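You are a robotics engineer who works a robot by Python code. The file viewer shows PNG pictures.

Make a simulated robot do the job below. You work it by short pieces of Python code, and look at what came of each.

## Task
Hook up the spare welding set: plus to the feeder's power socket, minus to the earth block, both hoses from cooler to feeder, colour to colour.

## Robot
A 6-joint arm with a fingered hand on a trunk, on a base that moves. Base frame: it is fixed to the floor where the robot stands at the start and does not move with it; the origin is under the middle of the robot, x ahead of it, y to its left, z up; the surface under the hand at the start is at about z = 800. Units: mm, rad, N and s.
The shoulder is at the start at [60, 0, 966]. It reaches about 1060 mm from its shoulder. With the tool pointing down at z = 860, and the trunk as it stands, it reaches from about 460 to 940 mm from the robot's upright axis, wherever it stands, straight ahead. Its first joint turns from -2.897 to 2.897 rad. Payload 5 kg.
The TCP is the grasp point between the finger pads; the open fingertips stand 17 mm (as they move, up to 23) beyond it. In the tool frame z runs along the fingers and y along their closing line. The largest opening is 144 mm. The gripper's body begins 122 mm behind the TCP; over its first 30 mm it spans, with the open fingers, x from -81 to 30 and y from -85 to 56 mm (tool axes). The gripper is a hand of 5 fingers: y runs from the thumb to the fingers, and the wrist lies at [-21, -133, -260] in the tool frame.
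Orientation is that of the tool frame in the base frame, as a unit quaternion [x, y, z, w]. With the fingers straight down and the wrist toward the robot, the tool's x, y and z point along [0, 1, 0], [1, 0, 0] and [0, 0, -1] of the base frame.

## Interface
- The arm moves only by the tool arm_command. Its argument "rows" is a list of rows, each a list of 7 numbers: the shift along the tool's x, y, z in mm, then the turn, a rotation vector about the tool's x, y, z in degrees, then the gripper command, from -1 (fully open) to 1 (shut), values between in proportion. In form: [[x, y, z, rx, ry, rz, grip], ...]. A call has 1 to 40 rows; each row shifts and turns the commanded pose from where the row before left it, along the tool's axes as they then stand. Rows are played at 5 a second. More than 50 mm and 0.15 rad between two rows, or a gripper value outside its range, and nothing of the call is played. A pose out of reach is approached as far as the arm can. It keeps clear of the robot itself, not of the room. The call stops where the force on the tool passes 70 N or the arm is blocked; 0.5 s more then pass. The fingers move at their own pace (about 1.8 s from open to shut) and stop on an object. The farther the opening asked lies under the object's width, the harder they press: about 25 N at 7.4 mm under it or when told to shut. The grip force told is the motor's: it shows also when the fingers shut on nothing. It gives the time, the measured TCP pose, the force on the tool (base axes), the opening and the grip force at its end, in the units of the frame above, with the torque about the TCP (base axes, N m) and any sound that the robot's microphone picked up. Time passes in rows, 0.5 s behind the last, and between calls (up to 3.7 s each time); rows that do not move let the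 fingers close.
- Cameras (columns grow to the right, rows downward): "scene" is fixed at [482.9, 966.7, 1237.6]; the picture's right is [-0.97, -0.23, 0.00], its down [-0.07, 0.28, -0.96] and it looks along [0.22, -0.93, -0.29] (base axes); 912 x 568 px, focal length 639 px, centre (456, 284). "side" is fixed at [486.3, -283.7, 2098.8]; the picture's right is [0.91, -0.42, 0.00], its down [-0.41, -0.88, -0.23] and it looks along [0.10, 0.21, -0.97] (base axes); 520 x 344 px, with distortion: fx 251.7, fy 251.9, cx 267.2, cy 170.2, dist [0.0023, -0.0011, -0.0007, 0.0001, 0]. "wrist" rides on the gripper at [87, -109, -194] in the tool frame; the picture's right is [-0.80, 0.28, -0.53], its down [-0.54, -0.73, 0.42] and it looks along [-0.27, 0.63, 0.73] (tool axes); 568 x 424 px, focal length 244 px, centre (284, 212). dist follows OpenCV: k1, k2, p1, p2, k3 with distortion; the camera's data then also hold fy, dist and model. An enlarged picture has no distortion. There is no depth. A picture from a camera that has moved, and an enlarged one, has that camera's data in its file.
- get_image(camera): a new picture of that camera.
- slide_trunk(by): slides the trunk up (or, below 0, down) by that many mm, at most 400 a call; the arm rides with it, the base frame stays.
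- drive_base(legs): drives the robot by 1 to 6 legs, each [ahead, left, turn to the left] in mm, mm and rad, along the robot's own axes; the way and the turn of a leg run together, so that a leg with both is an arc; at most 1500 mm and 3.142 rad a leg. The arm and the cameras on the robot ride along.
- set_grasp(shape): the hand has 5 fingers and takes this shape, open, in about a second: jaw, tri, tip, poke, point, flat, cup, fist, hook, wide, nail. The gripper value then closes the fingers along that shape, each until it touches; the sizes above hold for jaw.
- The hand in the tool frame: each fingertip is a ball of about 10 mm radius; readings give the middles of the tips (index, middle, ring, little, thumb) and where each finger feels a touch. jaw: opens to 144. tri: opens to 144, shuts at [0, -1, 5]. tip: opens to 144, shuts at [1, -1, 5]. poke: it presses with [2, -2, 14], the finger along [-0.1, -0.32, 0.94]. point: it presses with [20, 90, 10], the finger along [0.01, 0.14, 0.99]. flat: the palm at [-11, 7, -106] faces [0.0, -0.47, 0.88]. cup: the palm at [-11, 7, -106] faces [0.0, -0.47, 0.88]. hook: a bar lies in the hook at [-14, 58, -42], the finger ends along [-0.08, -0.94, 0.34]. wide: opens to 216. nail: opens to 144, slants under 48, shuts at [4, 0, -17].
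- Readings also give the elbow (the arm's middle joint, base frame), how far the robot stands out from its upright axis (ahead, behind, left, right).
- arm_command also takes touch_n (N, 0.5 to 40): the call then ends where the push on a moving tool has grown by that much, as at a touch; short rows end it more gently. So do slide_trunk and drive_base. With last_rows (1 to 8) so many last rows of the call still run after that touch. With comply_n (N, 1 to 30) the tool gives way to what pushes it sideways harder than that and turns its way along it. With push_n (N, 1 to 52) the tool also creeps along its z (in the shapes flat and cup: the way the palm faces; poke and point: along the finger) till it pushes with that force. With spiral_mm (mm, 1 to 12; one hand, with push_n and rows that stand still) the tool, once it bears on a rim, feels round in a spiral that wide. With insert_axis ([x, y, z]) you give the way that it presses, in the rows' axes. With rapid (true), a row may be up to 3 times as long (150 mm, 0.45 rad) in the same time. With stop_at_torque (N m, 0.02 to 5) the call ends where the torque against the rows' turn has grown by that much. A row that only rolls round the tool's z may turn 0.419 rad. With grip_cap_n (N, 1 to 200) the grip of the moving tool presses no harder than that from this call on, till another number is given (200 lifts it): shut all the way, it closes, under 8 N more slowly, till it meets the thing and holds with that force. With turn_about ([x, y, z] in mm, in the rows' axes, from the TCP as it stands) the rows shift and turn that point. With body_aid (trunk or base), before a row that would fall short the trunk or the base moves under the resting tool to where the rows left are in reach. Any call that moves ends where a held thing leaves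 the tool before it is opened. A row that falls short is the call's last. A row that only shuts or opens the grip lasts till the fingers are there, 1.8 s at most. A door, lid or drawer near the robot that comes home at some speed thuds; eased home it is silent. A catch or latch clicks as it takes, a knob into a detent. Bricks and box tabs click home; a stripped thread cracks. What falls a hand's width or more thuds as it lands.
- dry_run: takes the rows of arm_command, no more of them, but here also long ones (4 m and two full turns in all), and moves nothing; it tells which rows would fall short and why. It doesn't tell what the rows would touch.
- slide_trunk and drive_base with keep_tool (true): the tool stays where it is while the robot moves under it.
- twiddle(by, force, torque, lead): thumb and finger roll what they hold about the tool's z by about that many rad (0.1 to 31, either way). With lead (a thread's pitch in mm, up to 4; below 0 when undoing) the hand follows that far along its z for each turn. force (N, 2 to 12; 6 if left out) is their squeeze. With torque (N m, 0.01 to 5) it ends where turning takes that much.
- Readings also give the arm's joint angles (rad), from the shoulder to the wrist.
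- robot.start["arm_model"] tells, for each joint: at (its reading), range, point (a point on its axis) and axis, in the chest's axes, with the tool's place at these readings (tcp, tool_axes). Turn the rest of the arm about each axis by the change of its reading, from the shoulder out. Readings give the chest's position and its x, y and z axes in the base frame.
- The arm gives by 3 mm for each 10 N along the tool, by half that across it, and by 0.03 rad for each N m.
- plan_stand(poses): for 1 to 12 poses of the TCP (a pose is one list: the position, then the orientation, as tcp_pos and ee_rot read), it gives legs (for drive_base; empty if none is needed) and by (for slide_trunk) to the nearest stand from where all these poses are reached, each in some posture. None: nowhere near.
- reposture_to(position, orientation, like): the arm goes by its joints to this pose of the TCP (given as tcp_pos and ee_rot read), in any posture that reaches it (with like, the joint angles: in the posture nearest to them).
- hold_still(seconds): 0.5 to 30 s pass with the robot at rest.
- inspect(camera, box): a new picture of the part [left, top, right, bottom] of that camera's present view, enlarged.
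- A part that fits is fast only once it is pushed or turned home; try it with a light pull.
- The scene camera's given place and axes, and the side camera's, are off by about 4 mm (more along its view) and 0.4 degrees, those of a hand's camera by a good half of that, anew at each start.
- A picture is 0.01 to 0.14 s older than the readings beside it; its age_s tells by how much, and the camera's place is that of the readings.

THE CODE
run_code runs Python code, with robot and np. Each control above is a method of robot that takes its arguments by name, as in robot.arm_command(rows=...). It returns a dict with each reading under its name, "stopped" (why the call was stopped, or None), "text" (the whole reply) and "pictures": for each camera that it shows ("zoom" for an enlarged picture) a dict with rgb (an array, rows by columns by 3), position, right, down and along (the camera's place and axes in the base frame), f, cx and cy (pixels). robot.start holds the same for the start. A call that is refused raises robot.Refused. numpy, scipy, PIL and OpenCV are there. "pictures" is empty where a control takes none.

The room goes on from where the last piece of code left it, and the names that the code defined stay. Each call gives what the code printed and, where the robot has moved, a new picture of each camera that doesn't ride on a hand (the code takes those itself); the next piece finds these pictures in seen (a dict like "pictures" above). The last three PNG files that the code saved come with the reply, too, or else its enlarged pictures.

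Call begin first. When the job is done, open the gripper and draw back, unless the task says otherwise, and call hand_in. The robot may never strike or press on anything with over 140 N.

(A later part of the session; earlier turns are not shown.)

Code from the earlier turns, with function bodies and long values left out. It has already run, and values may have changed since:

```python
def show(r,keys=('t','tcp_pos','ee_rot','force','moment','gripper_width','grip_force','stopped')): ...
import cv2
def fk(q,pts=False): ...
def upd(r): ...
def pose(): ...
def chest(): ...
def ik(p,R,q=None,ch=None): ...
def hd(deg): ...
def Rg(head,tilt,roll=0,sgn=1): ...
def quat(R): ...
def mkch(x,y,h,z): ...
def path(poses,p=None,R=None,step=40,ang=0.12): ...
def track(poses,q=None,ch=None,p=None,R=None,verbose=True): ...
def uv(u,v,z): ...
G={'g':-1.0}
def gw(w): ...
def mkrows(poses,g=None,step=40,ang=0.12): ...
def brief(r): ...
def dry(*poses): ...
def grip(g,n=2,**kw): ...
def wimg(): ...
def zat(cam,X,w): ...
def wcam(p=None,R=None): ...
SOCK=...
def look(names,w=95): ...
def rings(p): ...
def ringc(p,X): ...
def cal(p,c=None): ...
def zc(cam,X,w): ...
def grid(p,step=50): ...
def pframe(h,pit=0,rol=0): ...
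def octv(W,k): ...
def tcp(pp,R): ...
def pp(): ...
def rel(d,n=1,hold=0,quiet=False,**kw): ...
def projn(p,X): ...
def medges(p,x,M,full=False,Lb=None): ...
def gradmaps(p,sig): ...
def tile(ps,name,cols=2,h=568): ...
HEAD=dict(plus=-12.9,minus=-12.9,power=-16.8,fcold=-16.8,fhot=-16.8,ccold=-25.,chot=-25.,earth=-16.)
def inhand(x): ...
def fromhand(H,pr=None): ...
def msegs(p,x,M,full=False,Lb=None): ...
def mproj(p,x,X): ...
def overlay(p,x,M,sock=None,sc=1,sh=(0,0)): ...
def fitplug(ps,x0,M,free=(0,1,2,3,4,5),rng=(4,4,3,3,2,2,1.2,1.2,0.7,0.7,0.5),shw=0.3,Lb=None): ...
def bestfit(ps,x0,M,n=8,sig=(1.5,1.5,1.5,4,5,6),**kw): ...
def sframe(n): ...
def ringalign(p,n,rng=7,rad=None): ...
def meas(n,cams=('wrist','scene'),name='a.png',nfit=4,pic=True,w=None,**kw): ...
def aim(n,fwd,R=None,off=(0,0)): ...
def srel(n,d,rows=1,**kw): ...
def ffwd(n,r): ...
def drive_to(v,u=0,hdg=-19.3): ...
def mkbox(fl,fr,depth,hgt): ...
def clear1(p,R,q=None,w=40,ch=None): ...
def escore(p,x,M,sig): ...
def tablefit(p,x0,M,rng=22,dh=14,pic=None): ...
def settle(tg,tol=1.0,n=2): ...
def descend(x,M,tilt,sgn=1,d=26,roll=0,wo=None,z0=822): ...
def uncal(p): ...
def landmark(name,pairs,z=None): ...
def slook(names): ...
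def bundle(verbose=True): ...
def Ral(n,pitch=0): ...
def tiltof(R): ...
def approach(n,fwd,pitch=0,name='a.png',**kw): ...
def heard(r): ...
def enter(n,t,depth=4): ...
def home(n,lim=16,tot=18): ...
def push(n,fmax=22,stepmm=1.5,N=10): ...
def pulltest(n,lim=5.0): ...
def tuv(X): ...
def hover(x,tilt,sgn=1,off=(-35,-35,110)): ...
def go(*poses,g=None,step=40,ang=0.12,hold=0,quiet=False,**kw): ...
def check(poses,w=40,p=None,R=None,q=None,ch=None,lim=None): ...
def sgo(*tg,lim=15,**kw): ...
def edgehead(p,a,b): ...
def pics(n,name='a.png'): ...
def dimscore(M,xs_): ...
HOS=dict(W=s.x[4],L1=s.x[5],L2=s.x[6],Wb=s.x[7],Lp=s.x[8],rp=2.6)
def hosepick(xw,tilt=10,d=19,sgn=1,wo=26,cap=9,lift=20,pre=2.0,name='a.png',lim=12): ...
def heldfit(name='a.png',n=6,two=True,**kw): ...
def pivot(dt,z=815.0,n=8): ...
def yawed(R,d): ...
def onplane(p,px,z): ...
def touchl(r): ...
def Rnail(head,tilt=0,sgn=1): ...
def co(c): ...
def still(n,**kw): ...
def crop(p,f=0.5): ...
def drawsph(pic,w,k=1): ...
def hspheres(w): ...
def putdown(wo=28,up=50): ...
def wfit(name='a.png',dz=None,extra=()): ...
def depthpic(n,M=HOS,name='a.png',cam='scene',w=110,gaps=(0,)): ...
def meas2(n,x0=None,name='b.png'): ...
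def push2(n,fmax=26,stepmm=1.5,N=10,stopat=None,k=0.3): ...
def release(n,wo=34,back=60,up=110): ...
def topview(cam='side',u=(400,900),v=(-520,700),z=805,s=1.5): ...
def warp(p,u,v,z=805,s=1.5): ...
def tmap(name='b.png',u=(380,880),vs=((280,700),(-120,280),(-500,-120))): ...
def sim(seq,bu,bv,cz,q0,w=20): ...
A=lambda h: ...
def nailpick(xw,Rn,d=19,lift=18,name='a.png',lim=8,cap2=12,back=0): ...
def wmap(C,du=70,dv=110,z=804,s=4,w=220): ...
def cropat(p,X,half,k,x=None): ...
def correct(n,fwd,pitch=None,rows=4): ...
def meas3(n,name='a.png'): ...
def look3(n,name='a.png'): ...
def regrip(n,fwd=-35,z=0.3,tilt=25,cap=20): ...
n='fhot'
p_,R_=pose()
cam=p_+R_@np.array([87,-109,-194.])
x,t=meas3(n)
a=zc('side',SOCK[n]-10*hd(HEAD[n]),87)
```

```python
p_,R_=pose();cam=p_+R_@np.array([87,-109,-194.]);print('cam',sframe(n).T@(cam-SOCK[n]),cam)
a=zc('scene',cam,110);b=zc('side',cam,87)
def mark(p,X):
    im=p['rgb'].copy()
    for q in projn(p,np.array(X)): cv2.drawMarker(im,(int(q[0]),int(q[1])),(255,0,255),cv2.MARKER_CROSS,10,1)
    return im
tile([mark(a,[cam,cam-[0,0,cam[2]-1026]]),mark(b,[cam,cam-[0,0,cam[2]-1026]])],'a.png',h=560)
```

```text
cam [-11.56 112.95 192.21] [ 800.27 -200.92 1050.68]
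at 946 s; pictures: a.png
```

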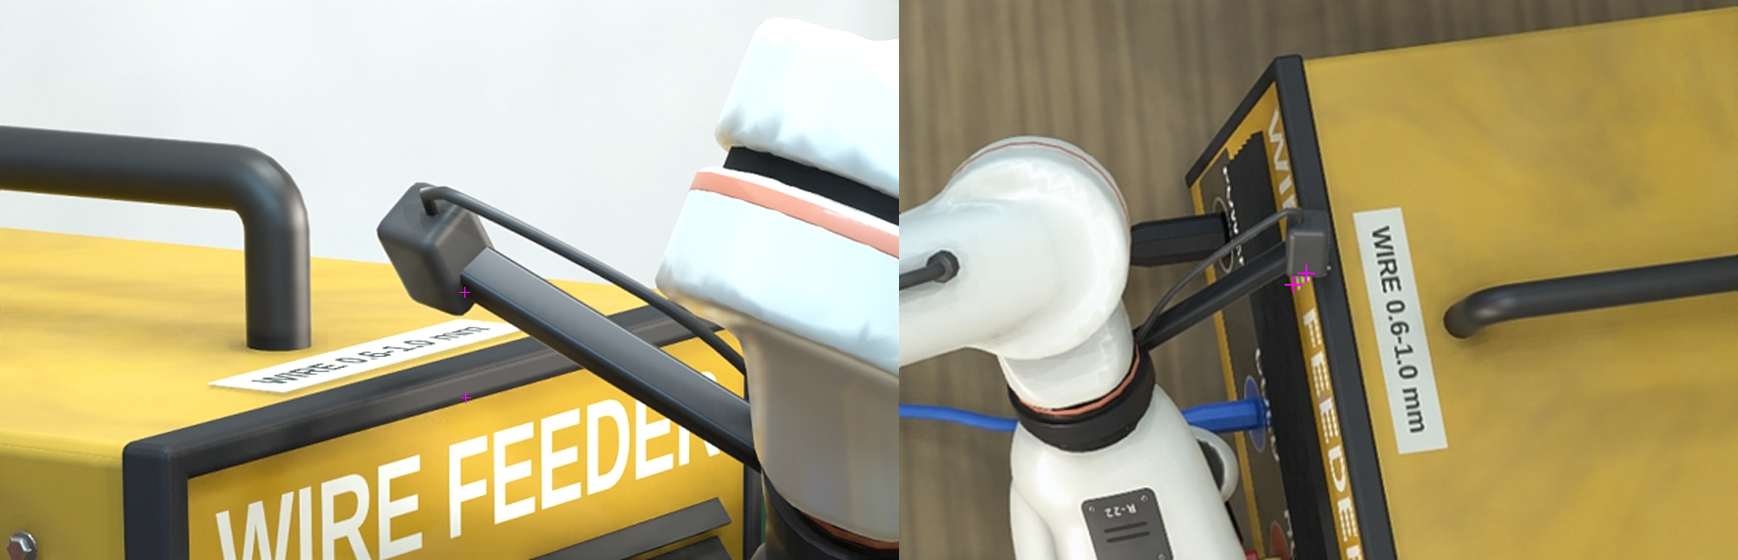

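```python
def pivot(n,deg,fwd=0.5,rows=5,at=1.0,up=0):
    p,R=pose();F=sframe(n);P=SOCK[n]+at*F[:,0]
    rv=np.degrees(R.T@(F[:,1]*np.radians(deg)))  # + about left axis = nose down
    d=R.T@(F@np.array([fwd,0,up]))
    r=upd(robot.arm_command(rows=[[*map(float,d/rows),*map(float,rv/rows),G['g']]]*rows+[[0,0,0,0,0,0,G['g']]]*3,turn_about=[float(v) for v in R.T@(P-p)]))
    print('pinch',F.T@(pp()-SOCK[n]),'F',ffwd(n,r),'tilt %.1f'%tiltof(pose()[1]),'w',r['gripper_width'],r['grip_force'],touchl(r),heard(r))
    return r
pivot(n,5,fwd=1.0)
depthpic(n,name='b.png');look3(n)
```

```text
pinch [-28.02  -1.91   3.36] F [-1.32  0.17 -0.26] tilt 13.7 w 7.2 5.2 ['touch: [[2.9, 6.1, -12.0], -, -, -, [0.8, -9.0, -9.4]]'] []
(np.float64(-0.35049574559409297), np.float64(0.2620270333544569), 19.0, np.float64(28.903514862060547))
at 948 s; pictures: scene, side, b.png, a.png
```

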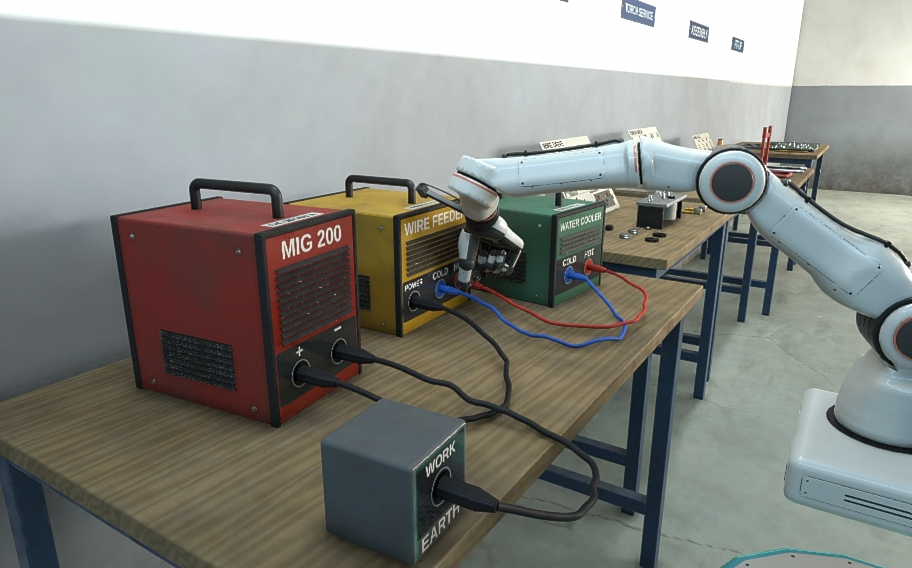

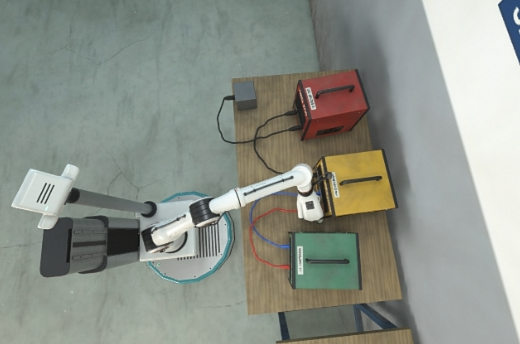

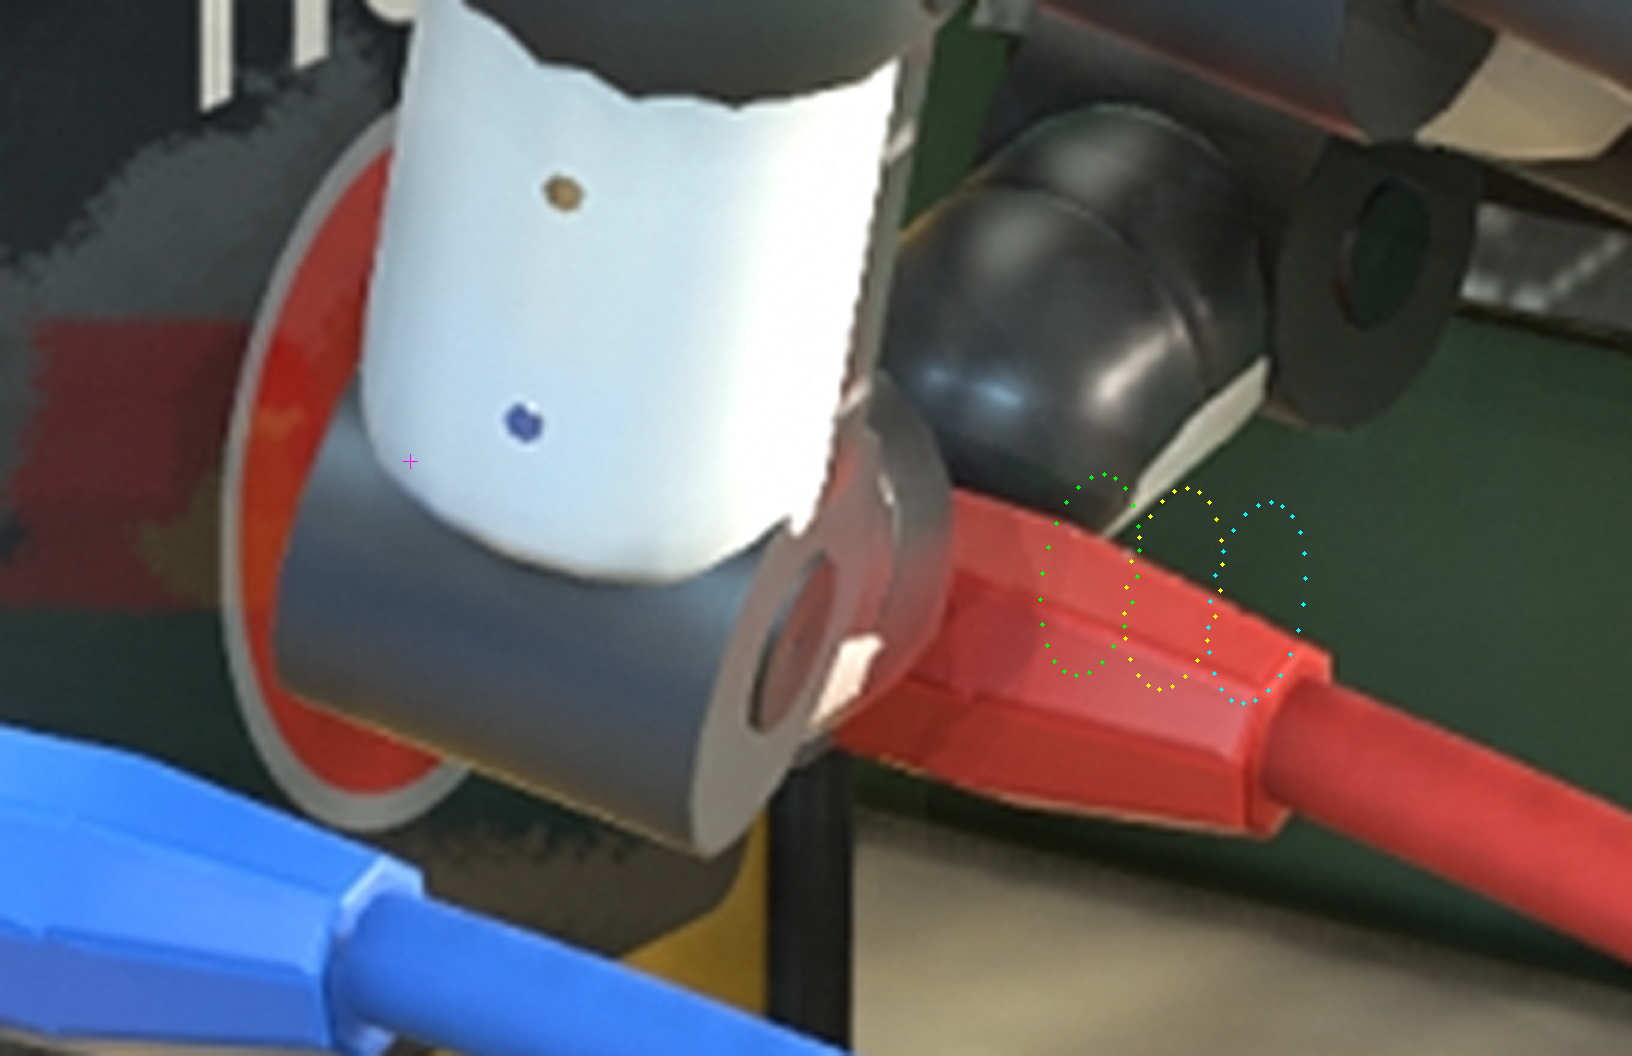

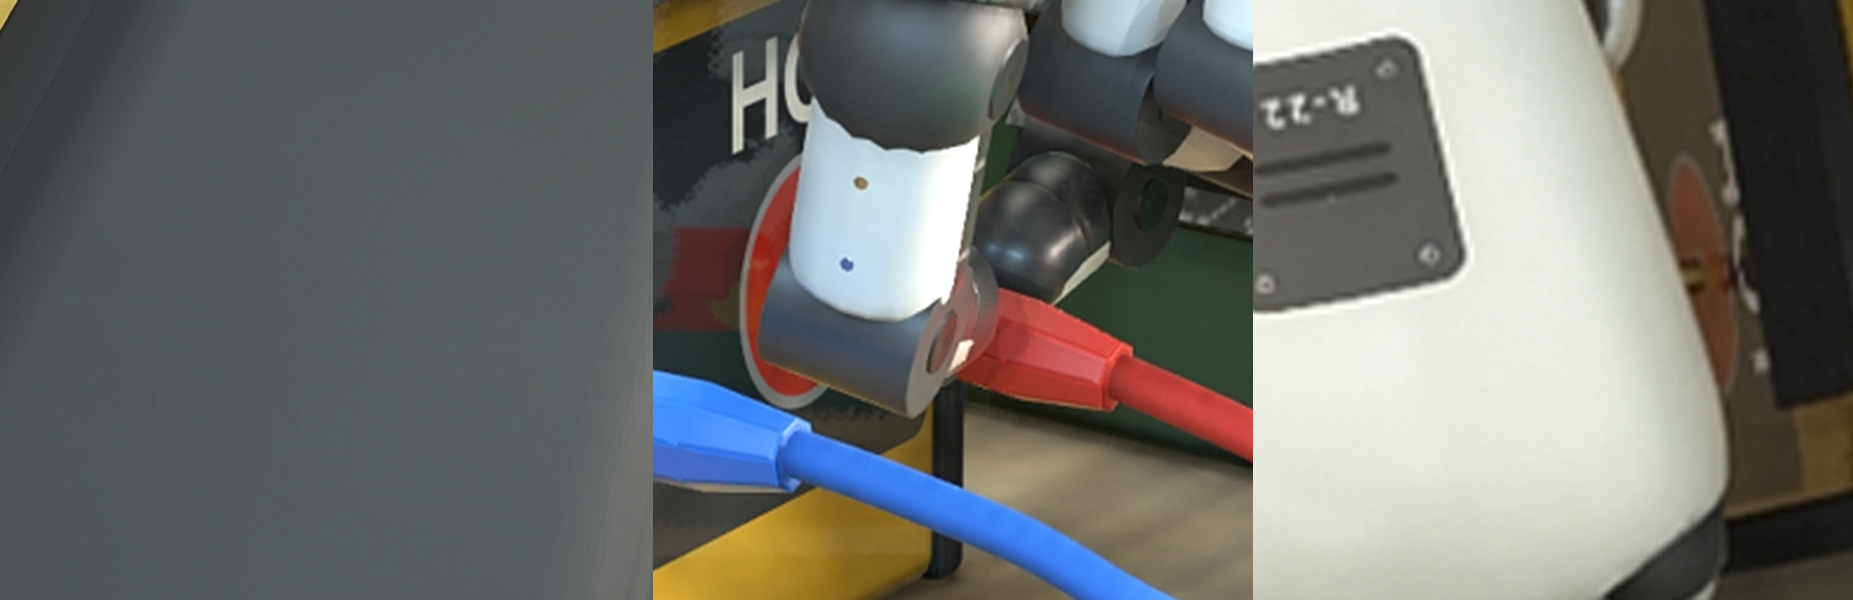

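```python
print(HOS)
r=srel(n,[0.8,0.5,3.0],4,hold=3);print(touchl(r))
depthpic(n,name='b.png')
```

```text
{'W': 14.8, 'L1': 27.0, 'L2': 41.5, 'Wb': 9.9, 'Lp': 12.3, 'rp': 2.55}
t949.1 pinch [-27.46  -0.33   7.96] F(sock) [-1.22  0.56 -0.6 ] w6.8 gf5.8 tips [4.2, 13.0, -15.6] [3.7, -15.5, -18.3] ['mean force: [-1.72, 0.64, -0.75]']
['touch: [[3.2, 4.6, -12.3], -, -, -, [-0.5, -8.4, -8.5]]']
(np.float64(-0.348413344484973), np.float64(0.3040071422624222), 19.0, np.float64(29.424251556396484))
at 949 s; pictures: scene, side, b.png
```

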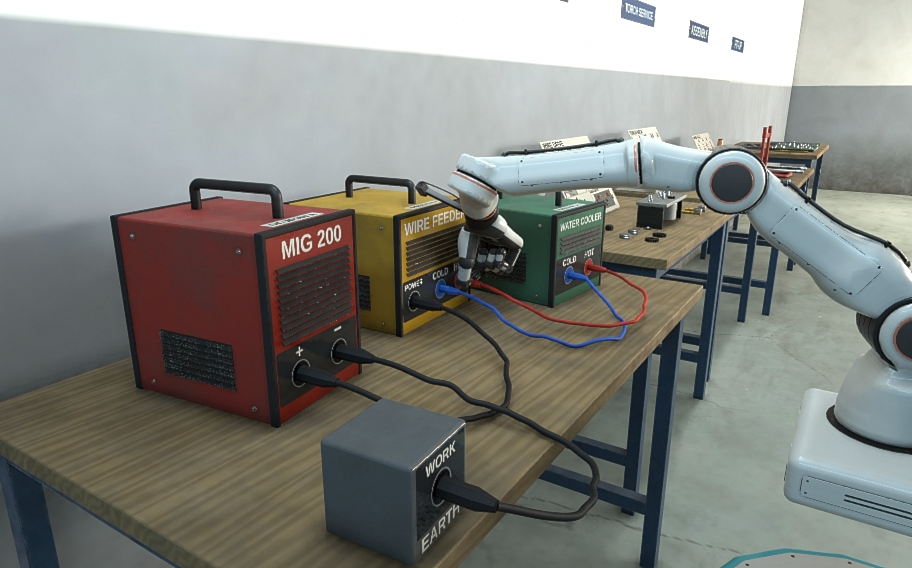

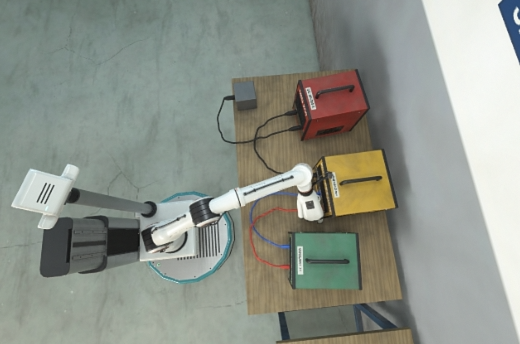

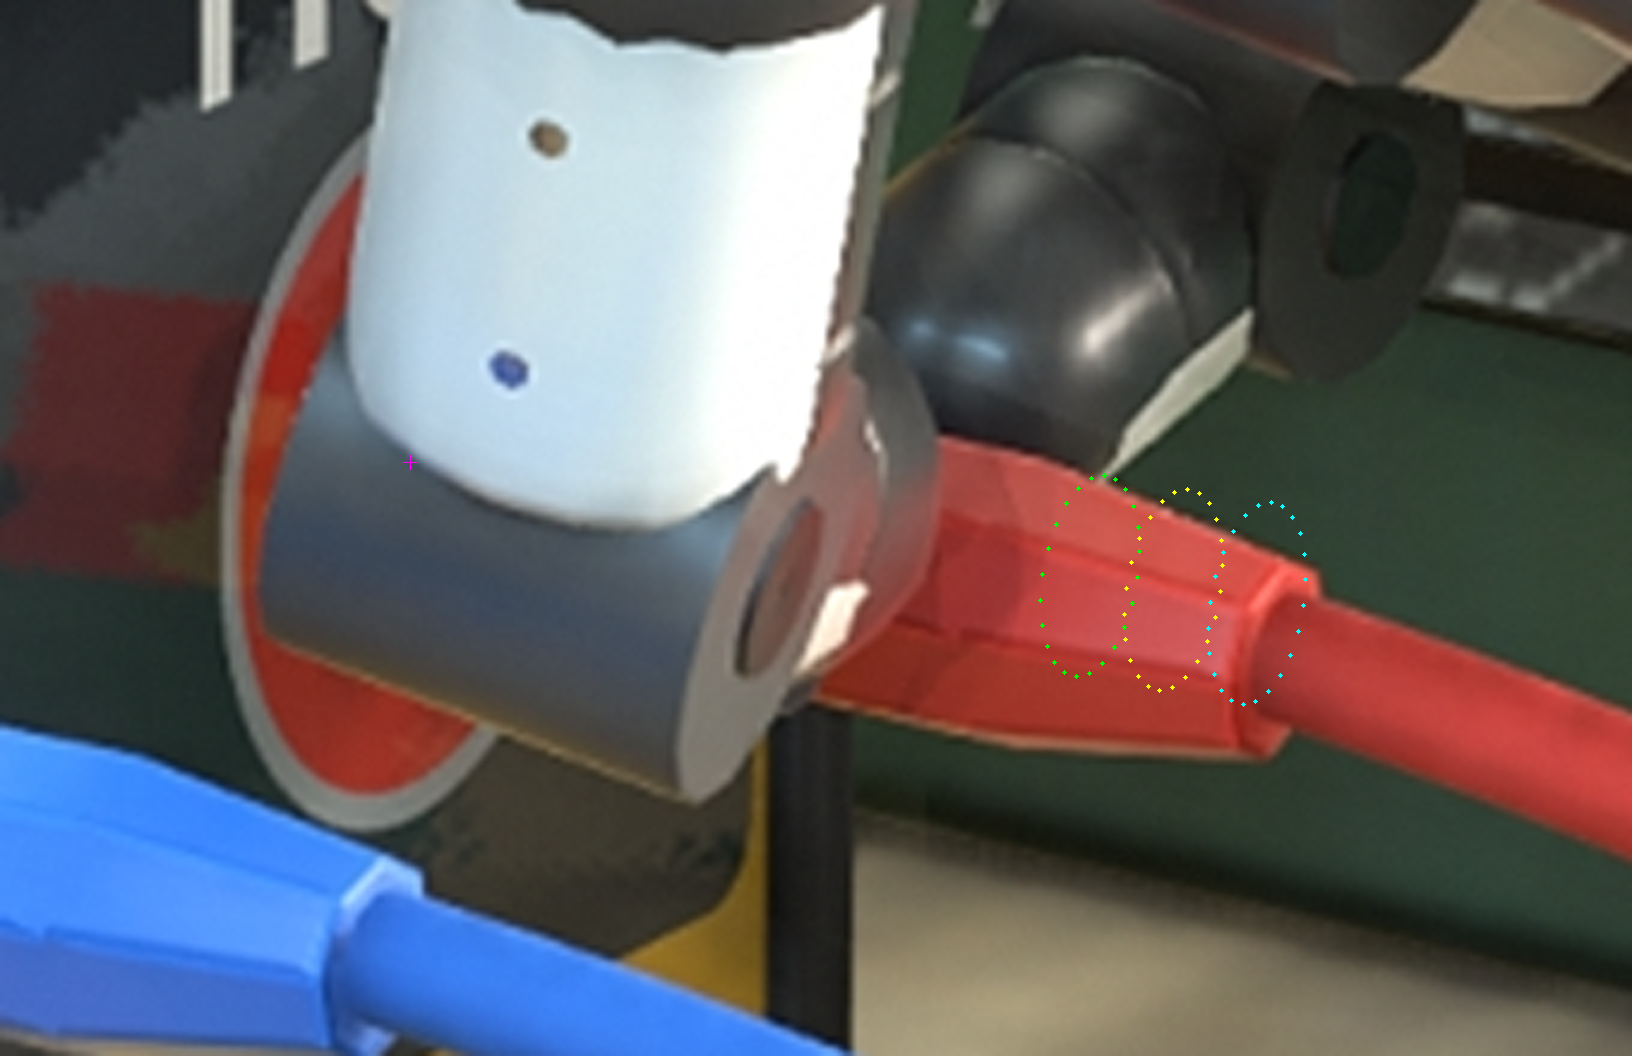

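```python
r=srel(n,[0.6,0,0.8],2,hold=3)
for i in range(5):
    if -ffwd(n,r)[0]>4.5: break
    r=srel(n,[1.1,0,0],1,hold=3);print('   ',ffwd(n,r),touchl(r))
depthpic(n,name='b.png')
```

```text
t950.5 pinch [-26.69   0.22   8.06] F(sock) [-2.43  0.39 -0.7 ] w6.3 gf12.3 tips [4.6, 12.7, -15.8] [3.7, -15.5, -18.3] ['mean force: [-2.7, 0.62, -0.44]']
t951.4 pinch [-27.58  -1.63   8.56] F(sock) [-4.59 -0.08 -1.5 ] w5.2 gf12.0 tips [5.3, 13.4, -15.1] [4.0, -16.0, -17.4] ['mean force: [-4.42, 1.28, -0.79]']
    [-4.6  -0.11 -0.79] ['touch: [[0.8, 6.6, -9.4], -, -, -, [0.3, -7.8, -8.6]]']
(np.float64(-0.3343990958729295), np.float64(0.30548147601656195), 19.0, np.float64(25.01769256591797))
at 951 s; pictures: scene, side, b.png
```

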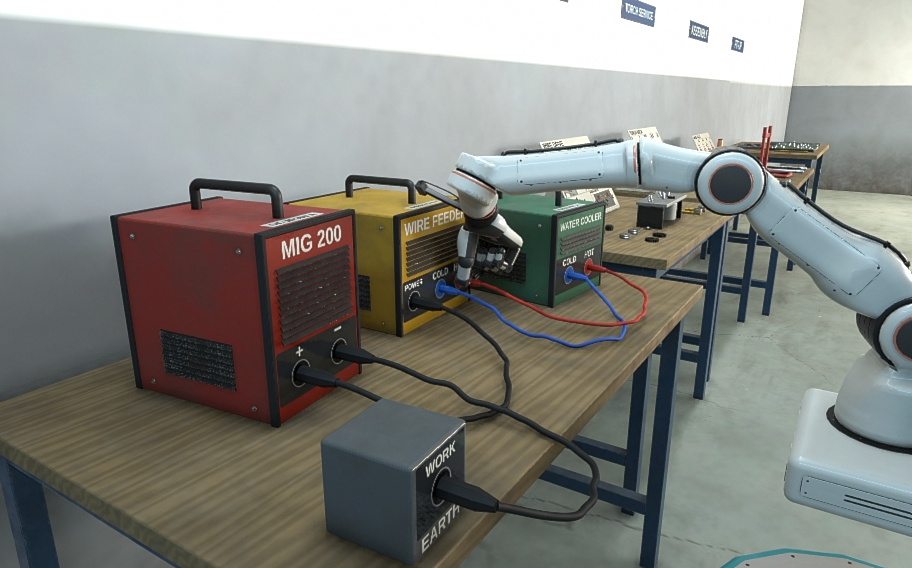

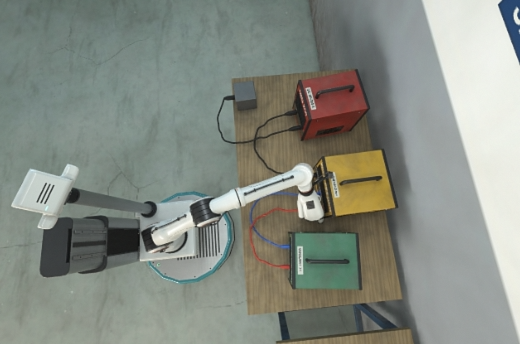

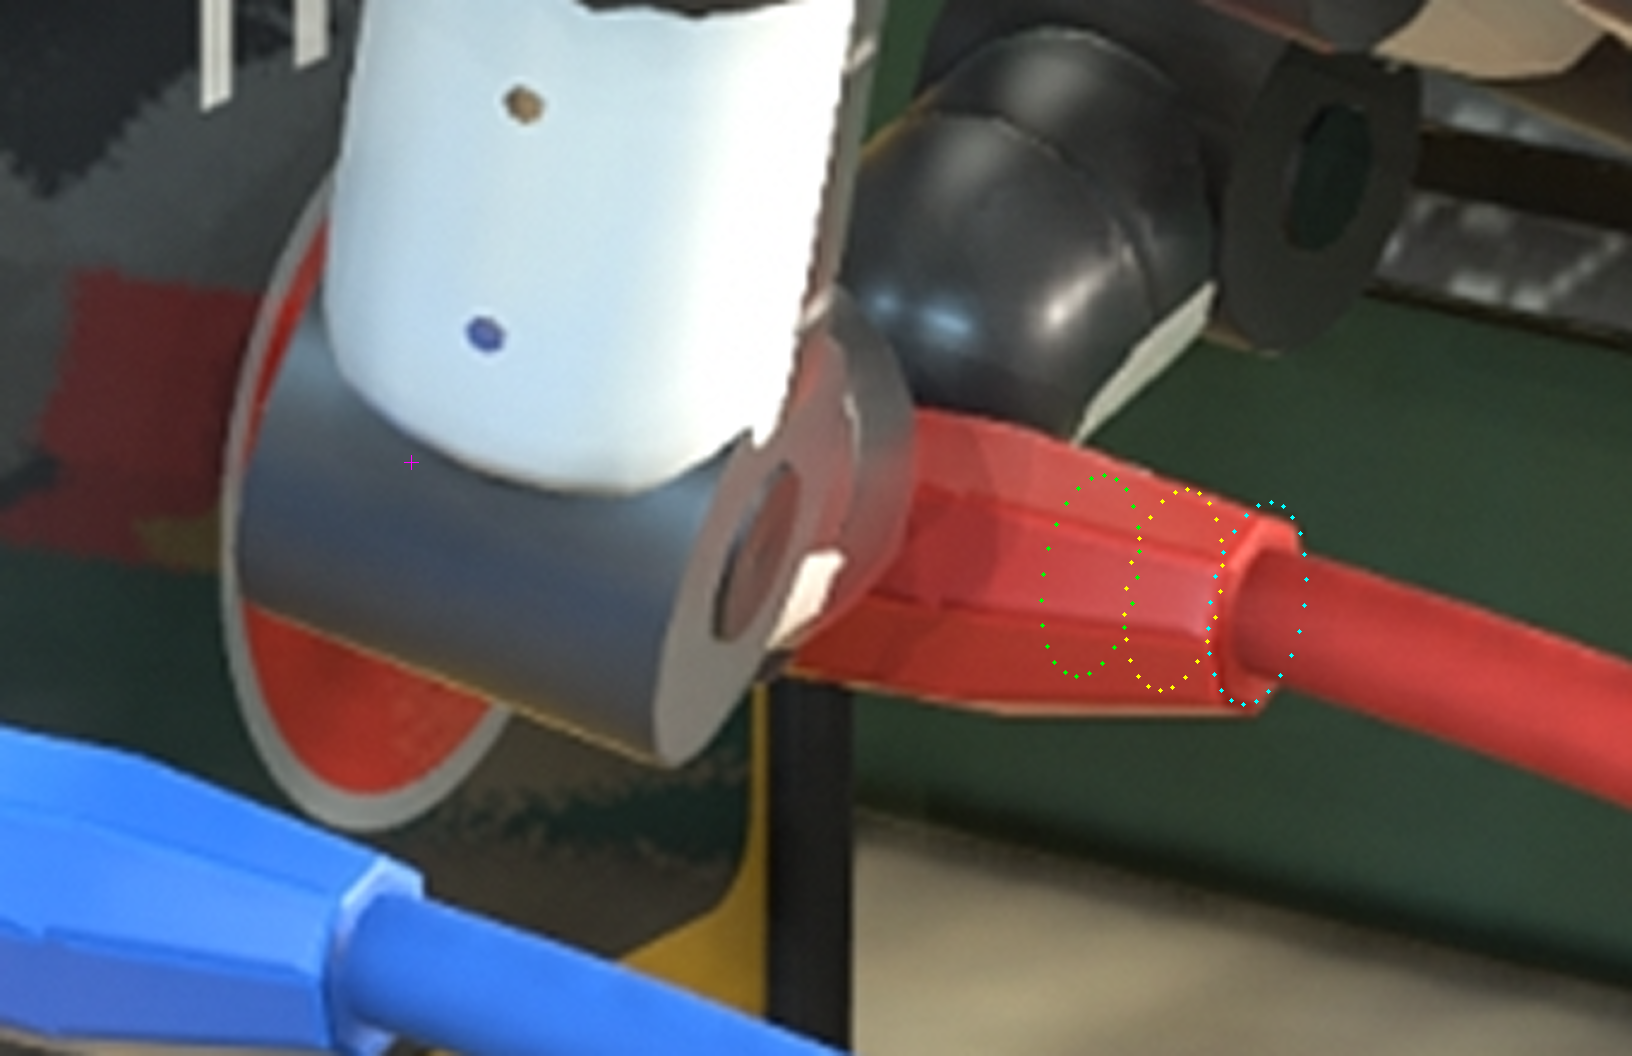

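```python
print([k for k in r.keys()])
for i in range(4):
    r=srel(n,[1.1,0,0],1,hold=3);print('   ',ffwd(n,r),touchl(r),sframe(n).T@np.array(r['torque']))
    if -ffwd(n,r)[0]>7.5 or heard(r): break
depthpic(n,name='b.png')
p_,R_=pose();cam=p_+R_@np.array([87,-109,-194.]);print('cam',sframe(n).T@(cam-SOCK[n]),cam)
a=zc('scene',cam,110);b=zc('side',cam,87)
tile([mark(a,[cam,cam-[0,0,cam[2]-1026]]),mark(b,[cam,cam-[0,0,cam[2]-1026]])],'a.png',h=560)
```

```text
['stopped', 'text', 't', 'tcp_pos', 'ee_rot', 'force', 'mean force', 'moment', 'gripper_width', 'grip_force', 'shape', 'fingertips', 'touch', 'joint angles', 'elbow', "joints allow a turn about the tool's z of", 'trunk travel left (down, up)', 'robot x, y, heading', 'stands out', 'chest position', 'chest axes', 'pictures']
t952.3 pinch [-24.21  -0.67   7.46] F(sock) [-2.98 -0.2  -0.2 ] w5.2 gf12.1 tips [5.3, 13.4, -15.1] [4.0, -16.0, -17.4] ['mean force: [-2.73, 0.62, -0.38]']
Traceback (most recent call last):
  File "code179", line 3, in <module>
    r=srel(n,[1.1,0,0],1,hold=3);print('   ',ffwd(n,r),touchl(r),sframe(n).T@np.array(r['torque']))
                                                                                      ~^^^^^^^^^^
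KeyError: 'torque'
at 952 s; pictures: scene, side
```

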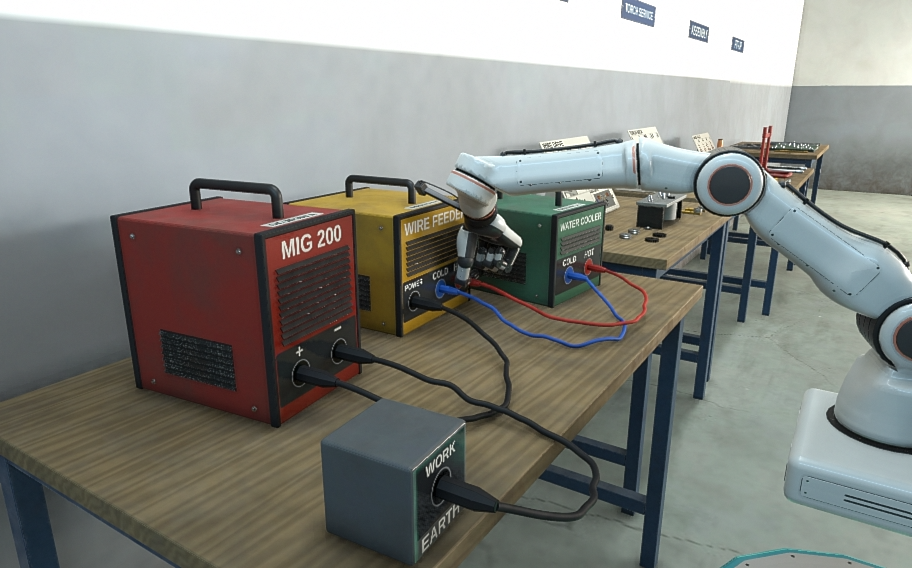

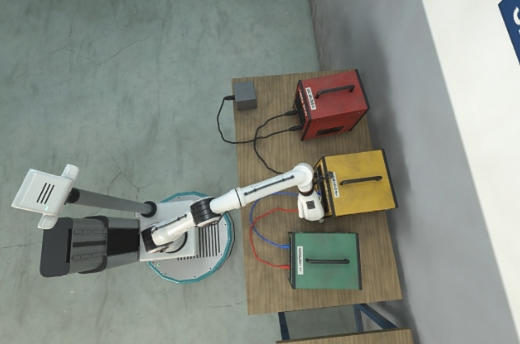

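```python
for i in range(5):
    r=srel(n,[1.1,0,0],1,hold=3);print('   ',ffwd(n,r),touchl(r),sframe(n).T@np.array(r['moment']))
    if -ffwd(n,r)[0]>6.5 or heard(r) or abs((sframe(n).T@np.array(r['moment']))[1])>0.35: break
depthpic(n,name='b.png')
p_,R_=pose();cam=p_+R_@np.array([87,-109,-194.]);print('cam',sframe(n).T@(cam-SOCK[n]),cam)
a=zc('scene',cam,110);b=zc('side',cam,87)
tile([mark(a,[cam,cam-[0,0,cam[2]-1026]]),mark(b,[cam,cam-[0,0,cam[2]-1026]])],'a.png',h=560)
```

```text
t953.2 pinch [-24.65  -0.6    9.06] F(sock) [-4.72 -0.33 -1.2 ] w5.2 gf12.8 tips [5.3, 13.4, -15.1] [4.0, -16.0, -17.4] ['mean force: [-4.44, 1.17, -0.72]']
    [-4.59 -0.22 -0.72] ['touch: [[1.0, 6.6, -8.9], -, -, -, [0.1, -7.9, -7.6]]'] [-0.01 -0.06  0.  ]
t954.1 pinch [-22.28  -0.48   8.86] F(sock) [-6.45  0.17 -0.1 ] w5.1 gf12.4 tips [5.3, 13.4, -15.1] [4.0, -16.0, -17.4] ['mean force: [-6.07, 1.25, -0.43]']
    [-6.16 -0.63 -0.43] ['touch: [[1.9, 5.7, -9.2], -, -, -, [0.6, -7.0, -9.7]]'] [-0.02 -0.08  0.01]
t955.0 pinch [-22.06  -0.52   8.96] F(sock) [-6.11 -2.24 -0.4 ] w5.1 gf11.4 tips [5.3, 13.4, -15.1] [4.0, -16.0, -17.4] ['mean force: [-6.52, 1.29, -0.53]']
    [-6.61 -0.73 -0.53] ['touch: [[2.1, 6.4, -9.1], -, -, -, [0.9, -6.7, -9.2]]'] [ 0.01 -0.08 -0.03]
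(np.float64(-0.3269039863810118), np.float64(0.3257155009122032), 19.0, np.float64(16.945280075073242))
cam [ 13.2  113.77 198.38] [ 824.13 -207.59 1056.86]
at 955 s; pictures: scene, side, b.png, a.png
```

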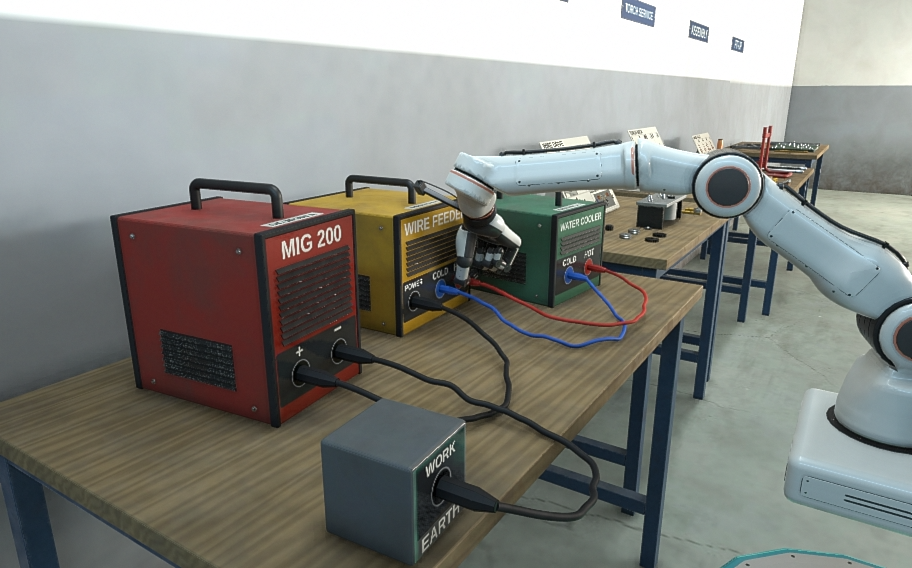

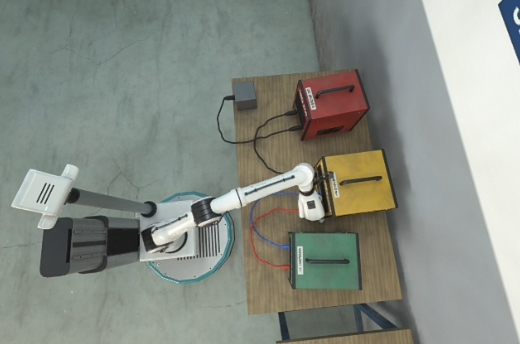

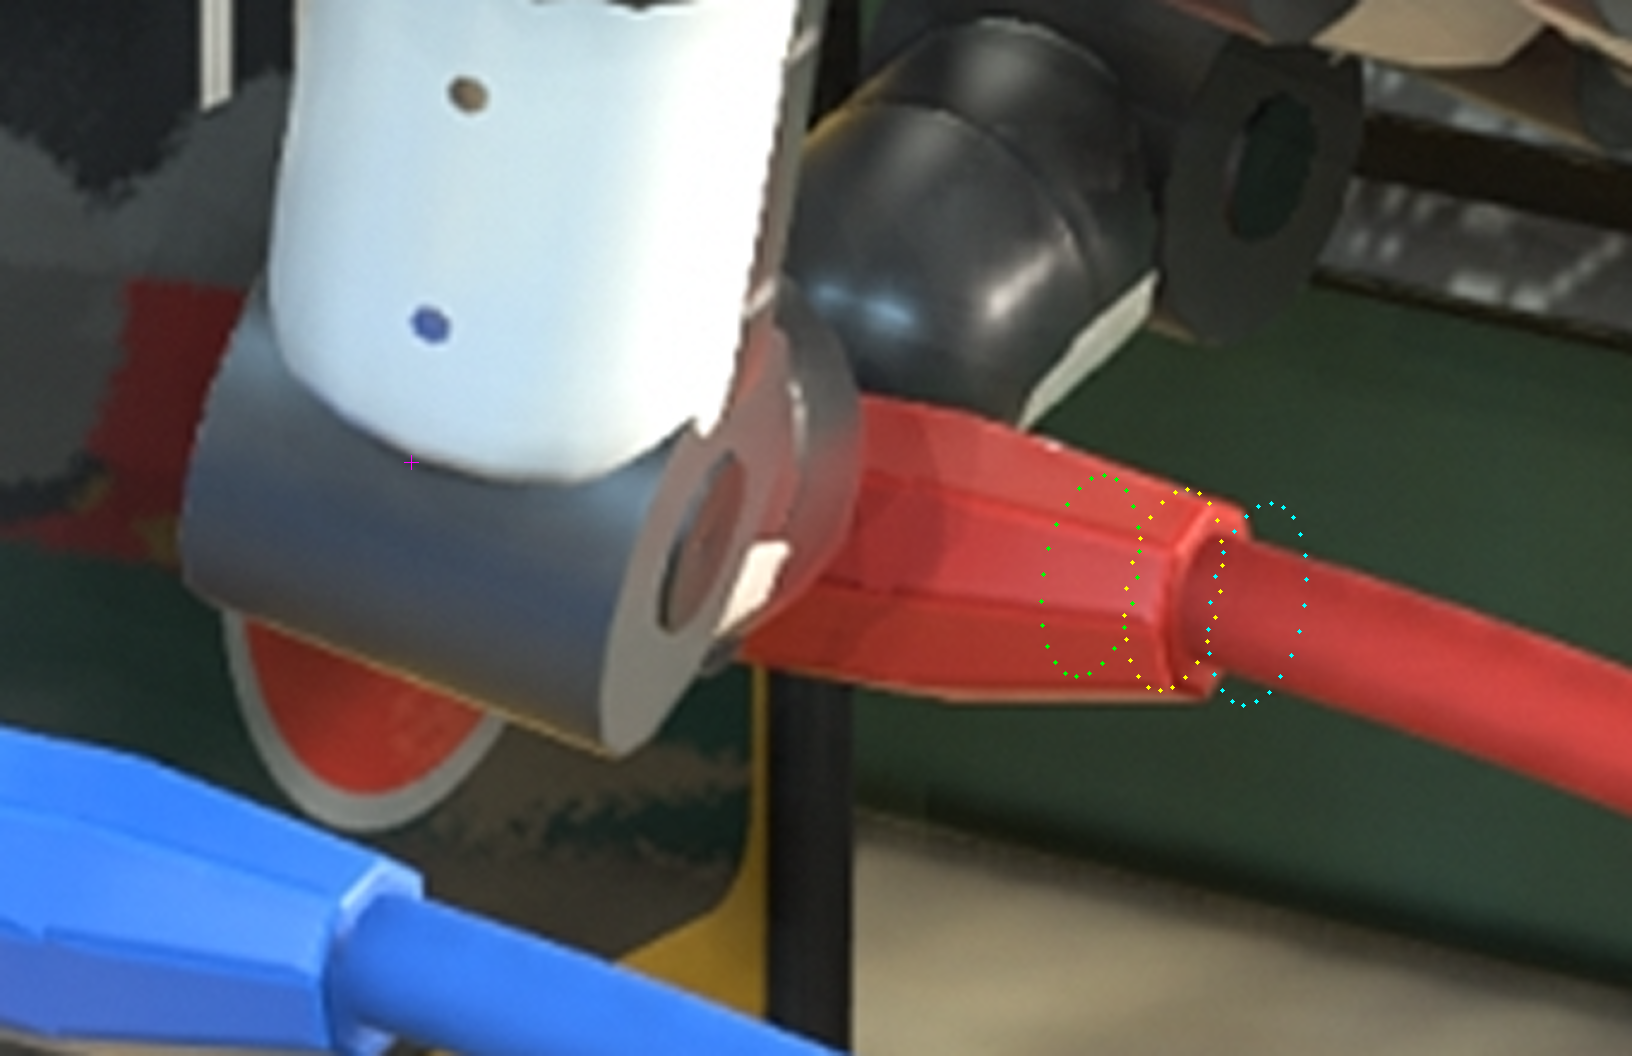

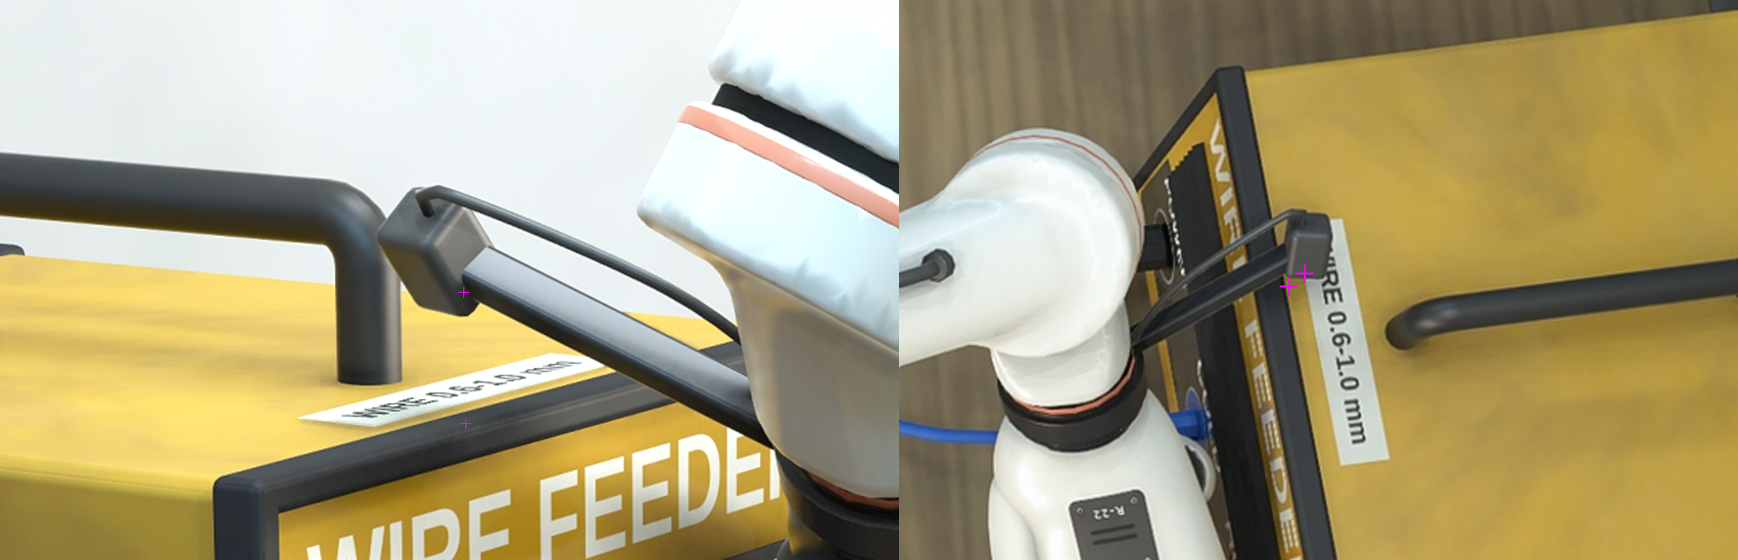

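```python
for i in range(5):
    r=srel(n,[1.1,0,0],1,hold=3);print('   ',ffwd(n,r),touchl(r),sframe(n).T@np.array(r['moment']))
    if -ffwd(n,r)[0]>14 or heard(r) or abs((sframe(n).T@np.array(r['moment']))[1])>0.35: break
depthpic(n,name='b.png')
```

```text
t956.0 pinch [-20.52  -0.86   8.76] F(sock) [-8.11 -0.88  1.  ] w5.2 gf12.1 tips [5.3, 13.4, -15.1] [2.6, -15.4, -18.4] ['mean force: [-7.95, 1.64, 0.31]']
    [-8.08 -0.83  0.31] ['touch: [[0.5, 6.0, -9.6], -, -, -, [-0.4, -6.0, -9.1]]'] [ 0.04 -0.12 -0.02]
t957.1 pinch [-19.82   0.04   7.96] F(sock) [-10.38  -0.65   0.1 ] w5.2 gf11.9 tips [4.6, 12.3, -16.1] [3.9, -16.0, -17.2] ['mean force: [-9.51, 2.57, 0.29]']
    [-9.84 -0.41  0.29] ['touch: [[0.6, 5.2, -9.9], -, -, -, [0.9, -8.0, -9.4]]'] [ 0.05 -0.11  0.01]
t958.0 pinch [-19.62  -0.41   8.36] F(sock) [-11.54   0.03   0.4 ] w5.2 gf12.2 tips [4.6, 12.3, -16.1] [3.9, -16.0, -17.2] ['mean force: [-9.56, 3.15, 0.25]']
    [-10.06   0.13   0.25] ['touch: [[1.1, 5.2, -9.7], -, -, -, [0.7, -6.8, -10.4]]'] [ 0.01 -0.11 -0.02]
t958.9 pinch [-18.94   0.44   7.86] F(sock) [-10.99  -0.74   0.5 ] w5.2 gf11.9 tips [4.6, 12.3, -16.1] [3.9, -16.0, -17.2] ['mean force: [-10.19, 3.07, 0.15]']
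    [-10.64  -0.14   0.15] ['touch: [[1.6, 5.1, -10.1], -, -, -, [1.7, -8.6, -10.5]]'] [-0.01 -0.09  0.02]
t959.8 pinch [-17.88  -0.28   9.06] F(sock) [-10.91   0.33   0.5 ] w5.2 gf11.9 tips [4.6, 12.3, -16.1] [3.9, -16.0, -17.2] ['mean force: [-10.19, 2.81, 0.06]']
    [-10.56  -0.39   0.06] ['touch: [[0.3, 4.9, -10.2], -, -, -, [1.3, -8.7, -10.0]]'] [ 0.01 -0.1  -0.03]
(np.float64(-0.24834222202322412), np.float64(0.3854470124487019), 19.0, np.float64(16.723947525024414))
at 960 s; pictures: scene, side, b.png
```

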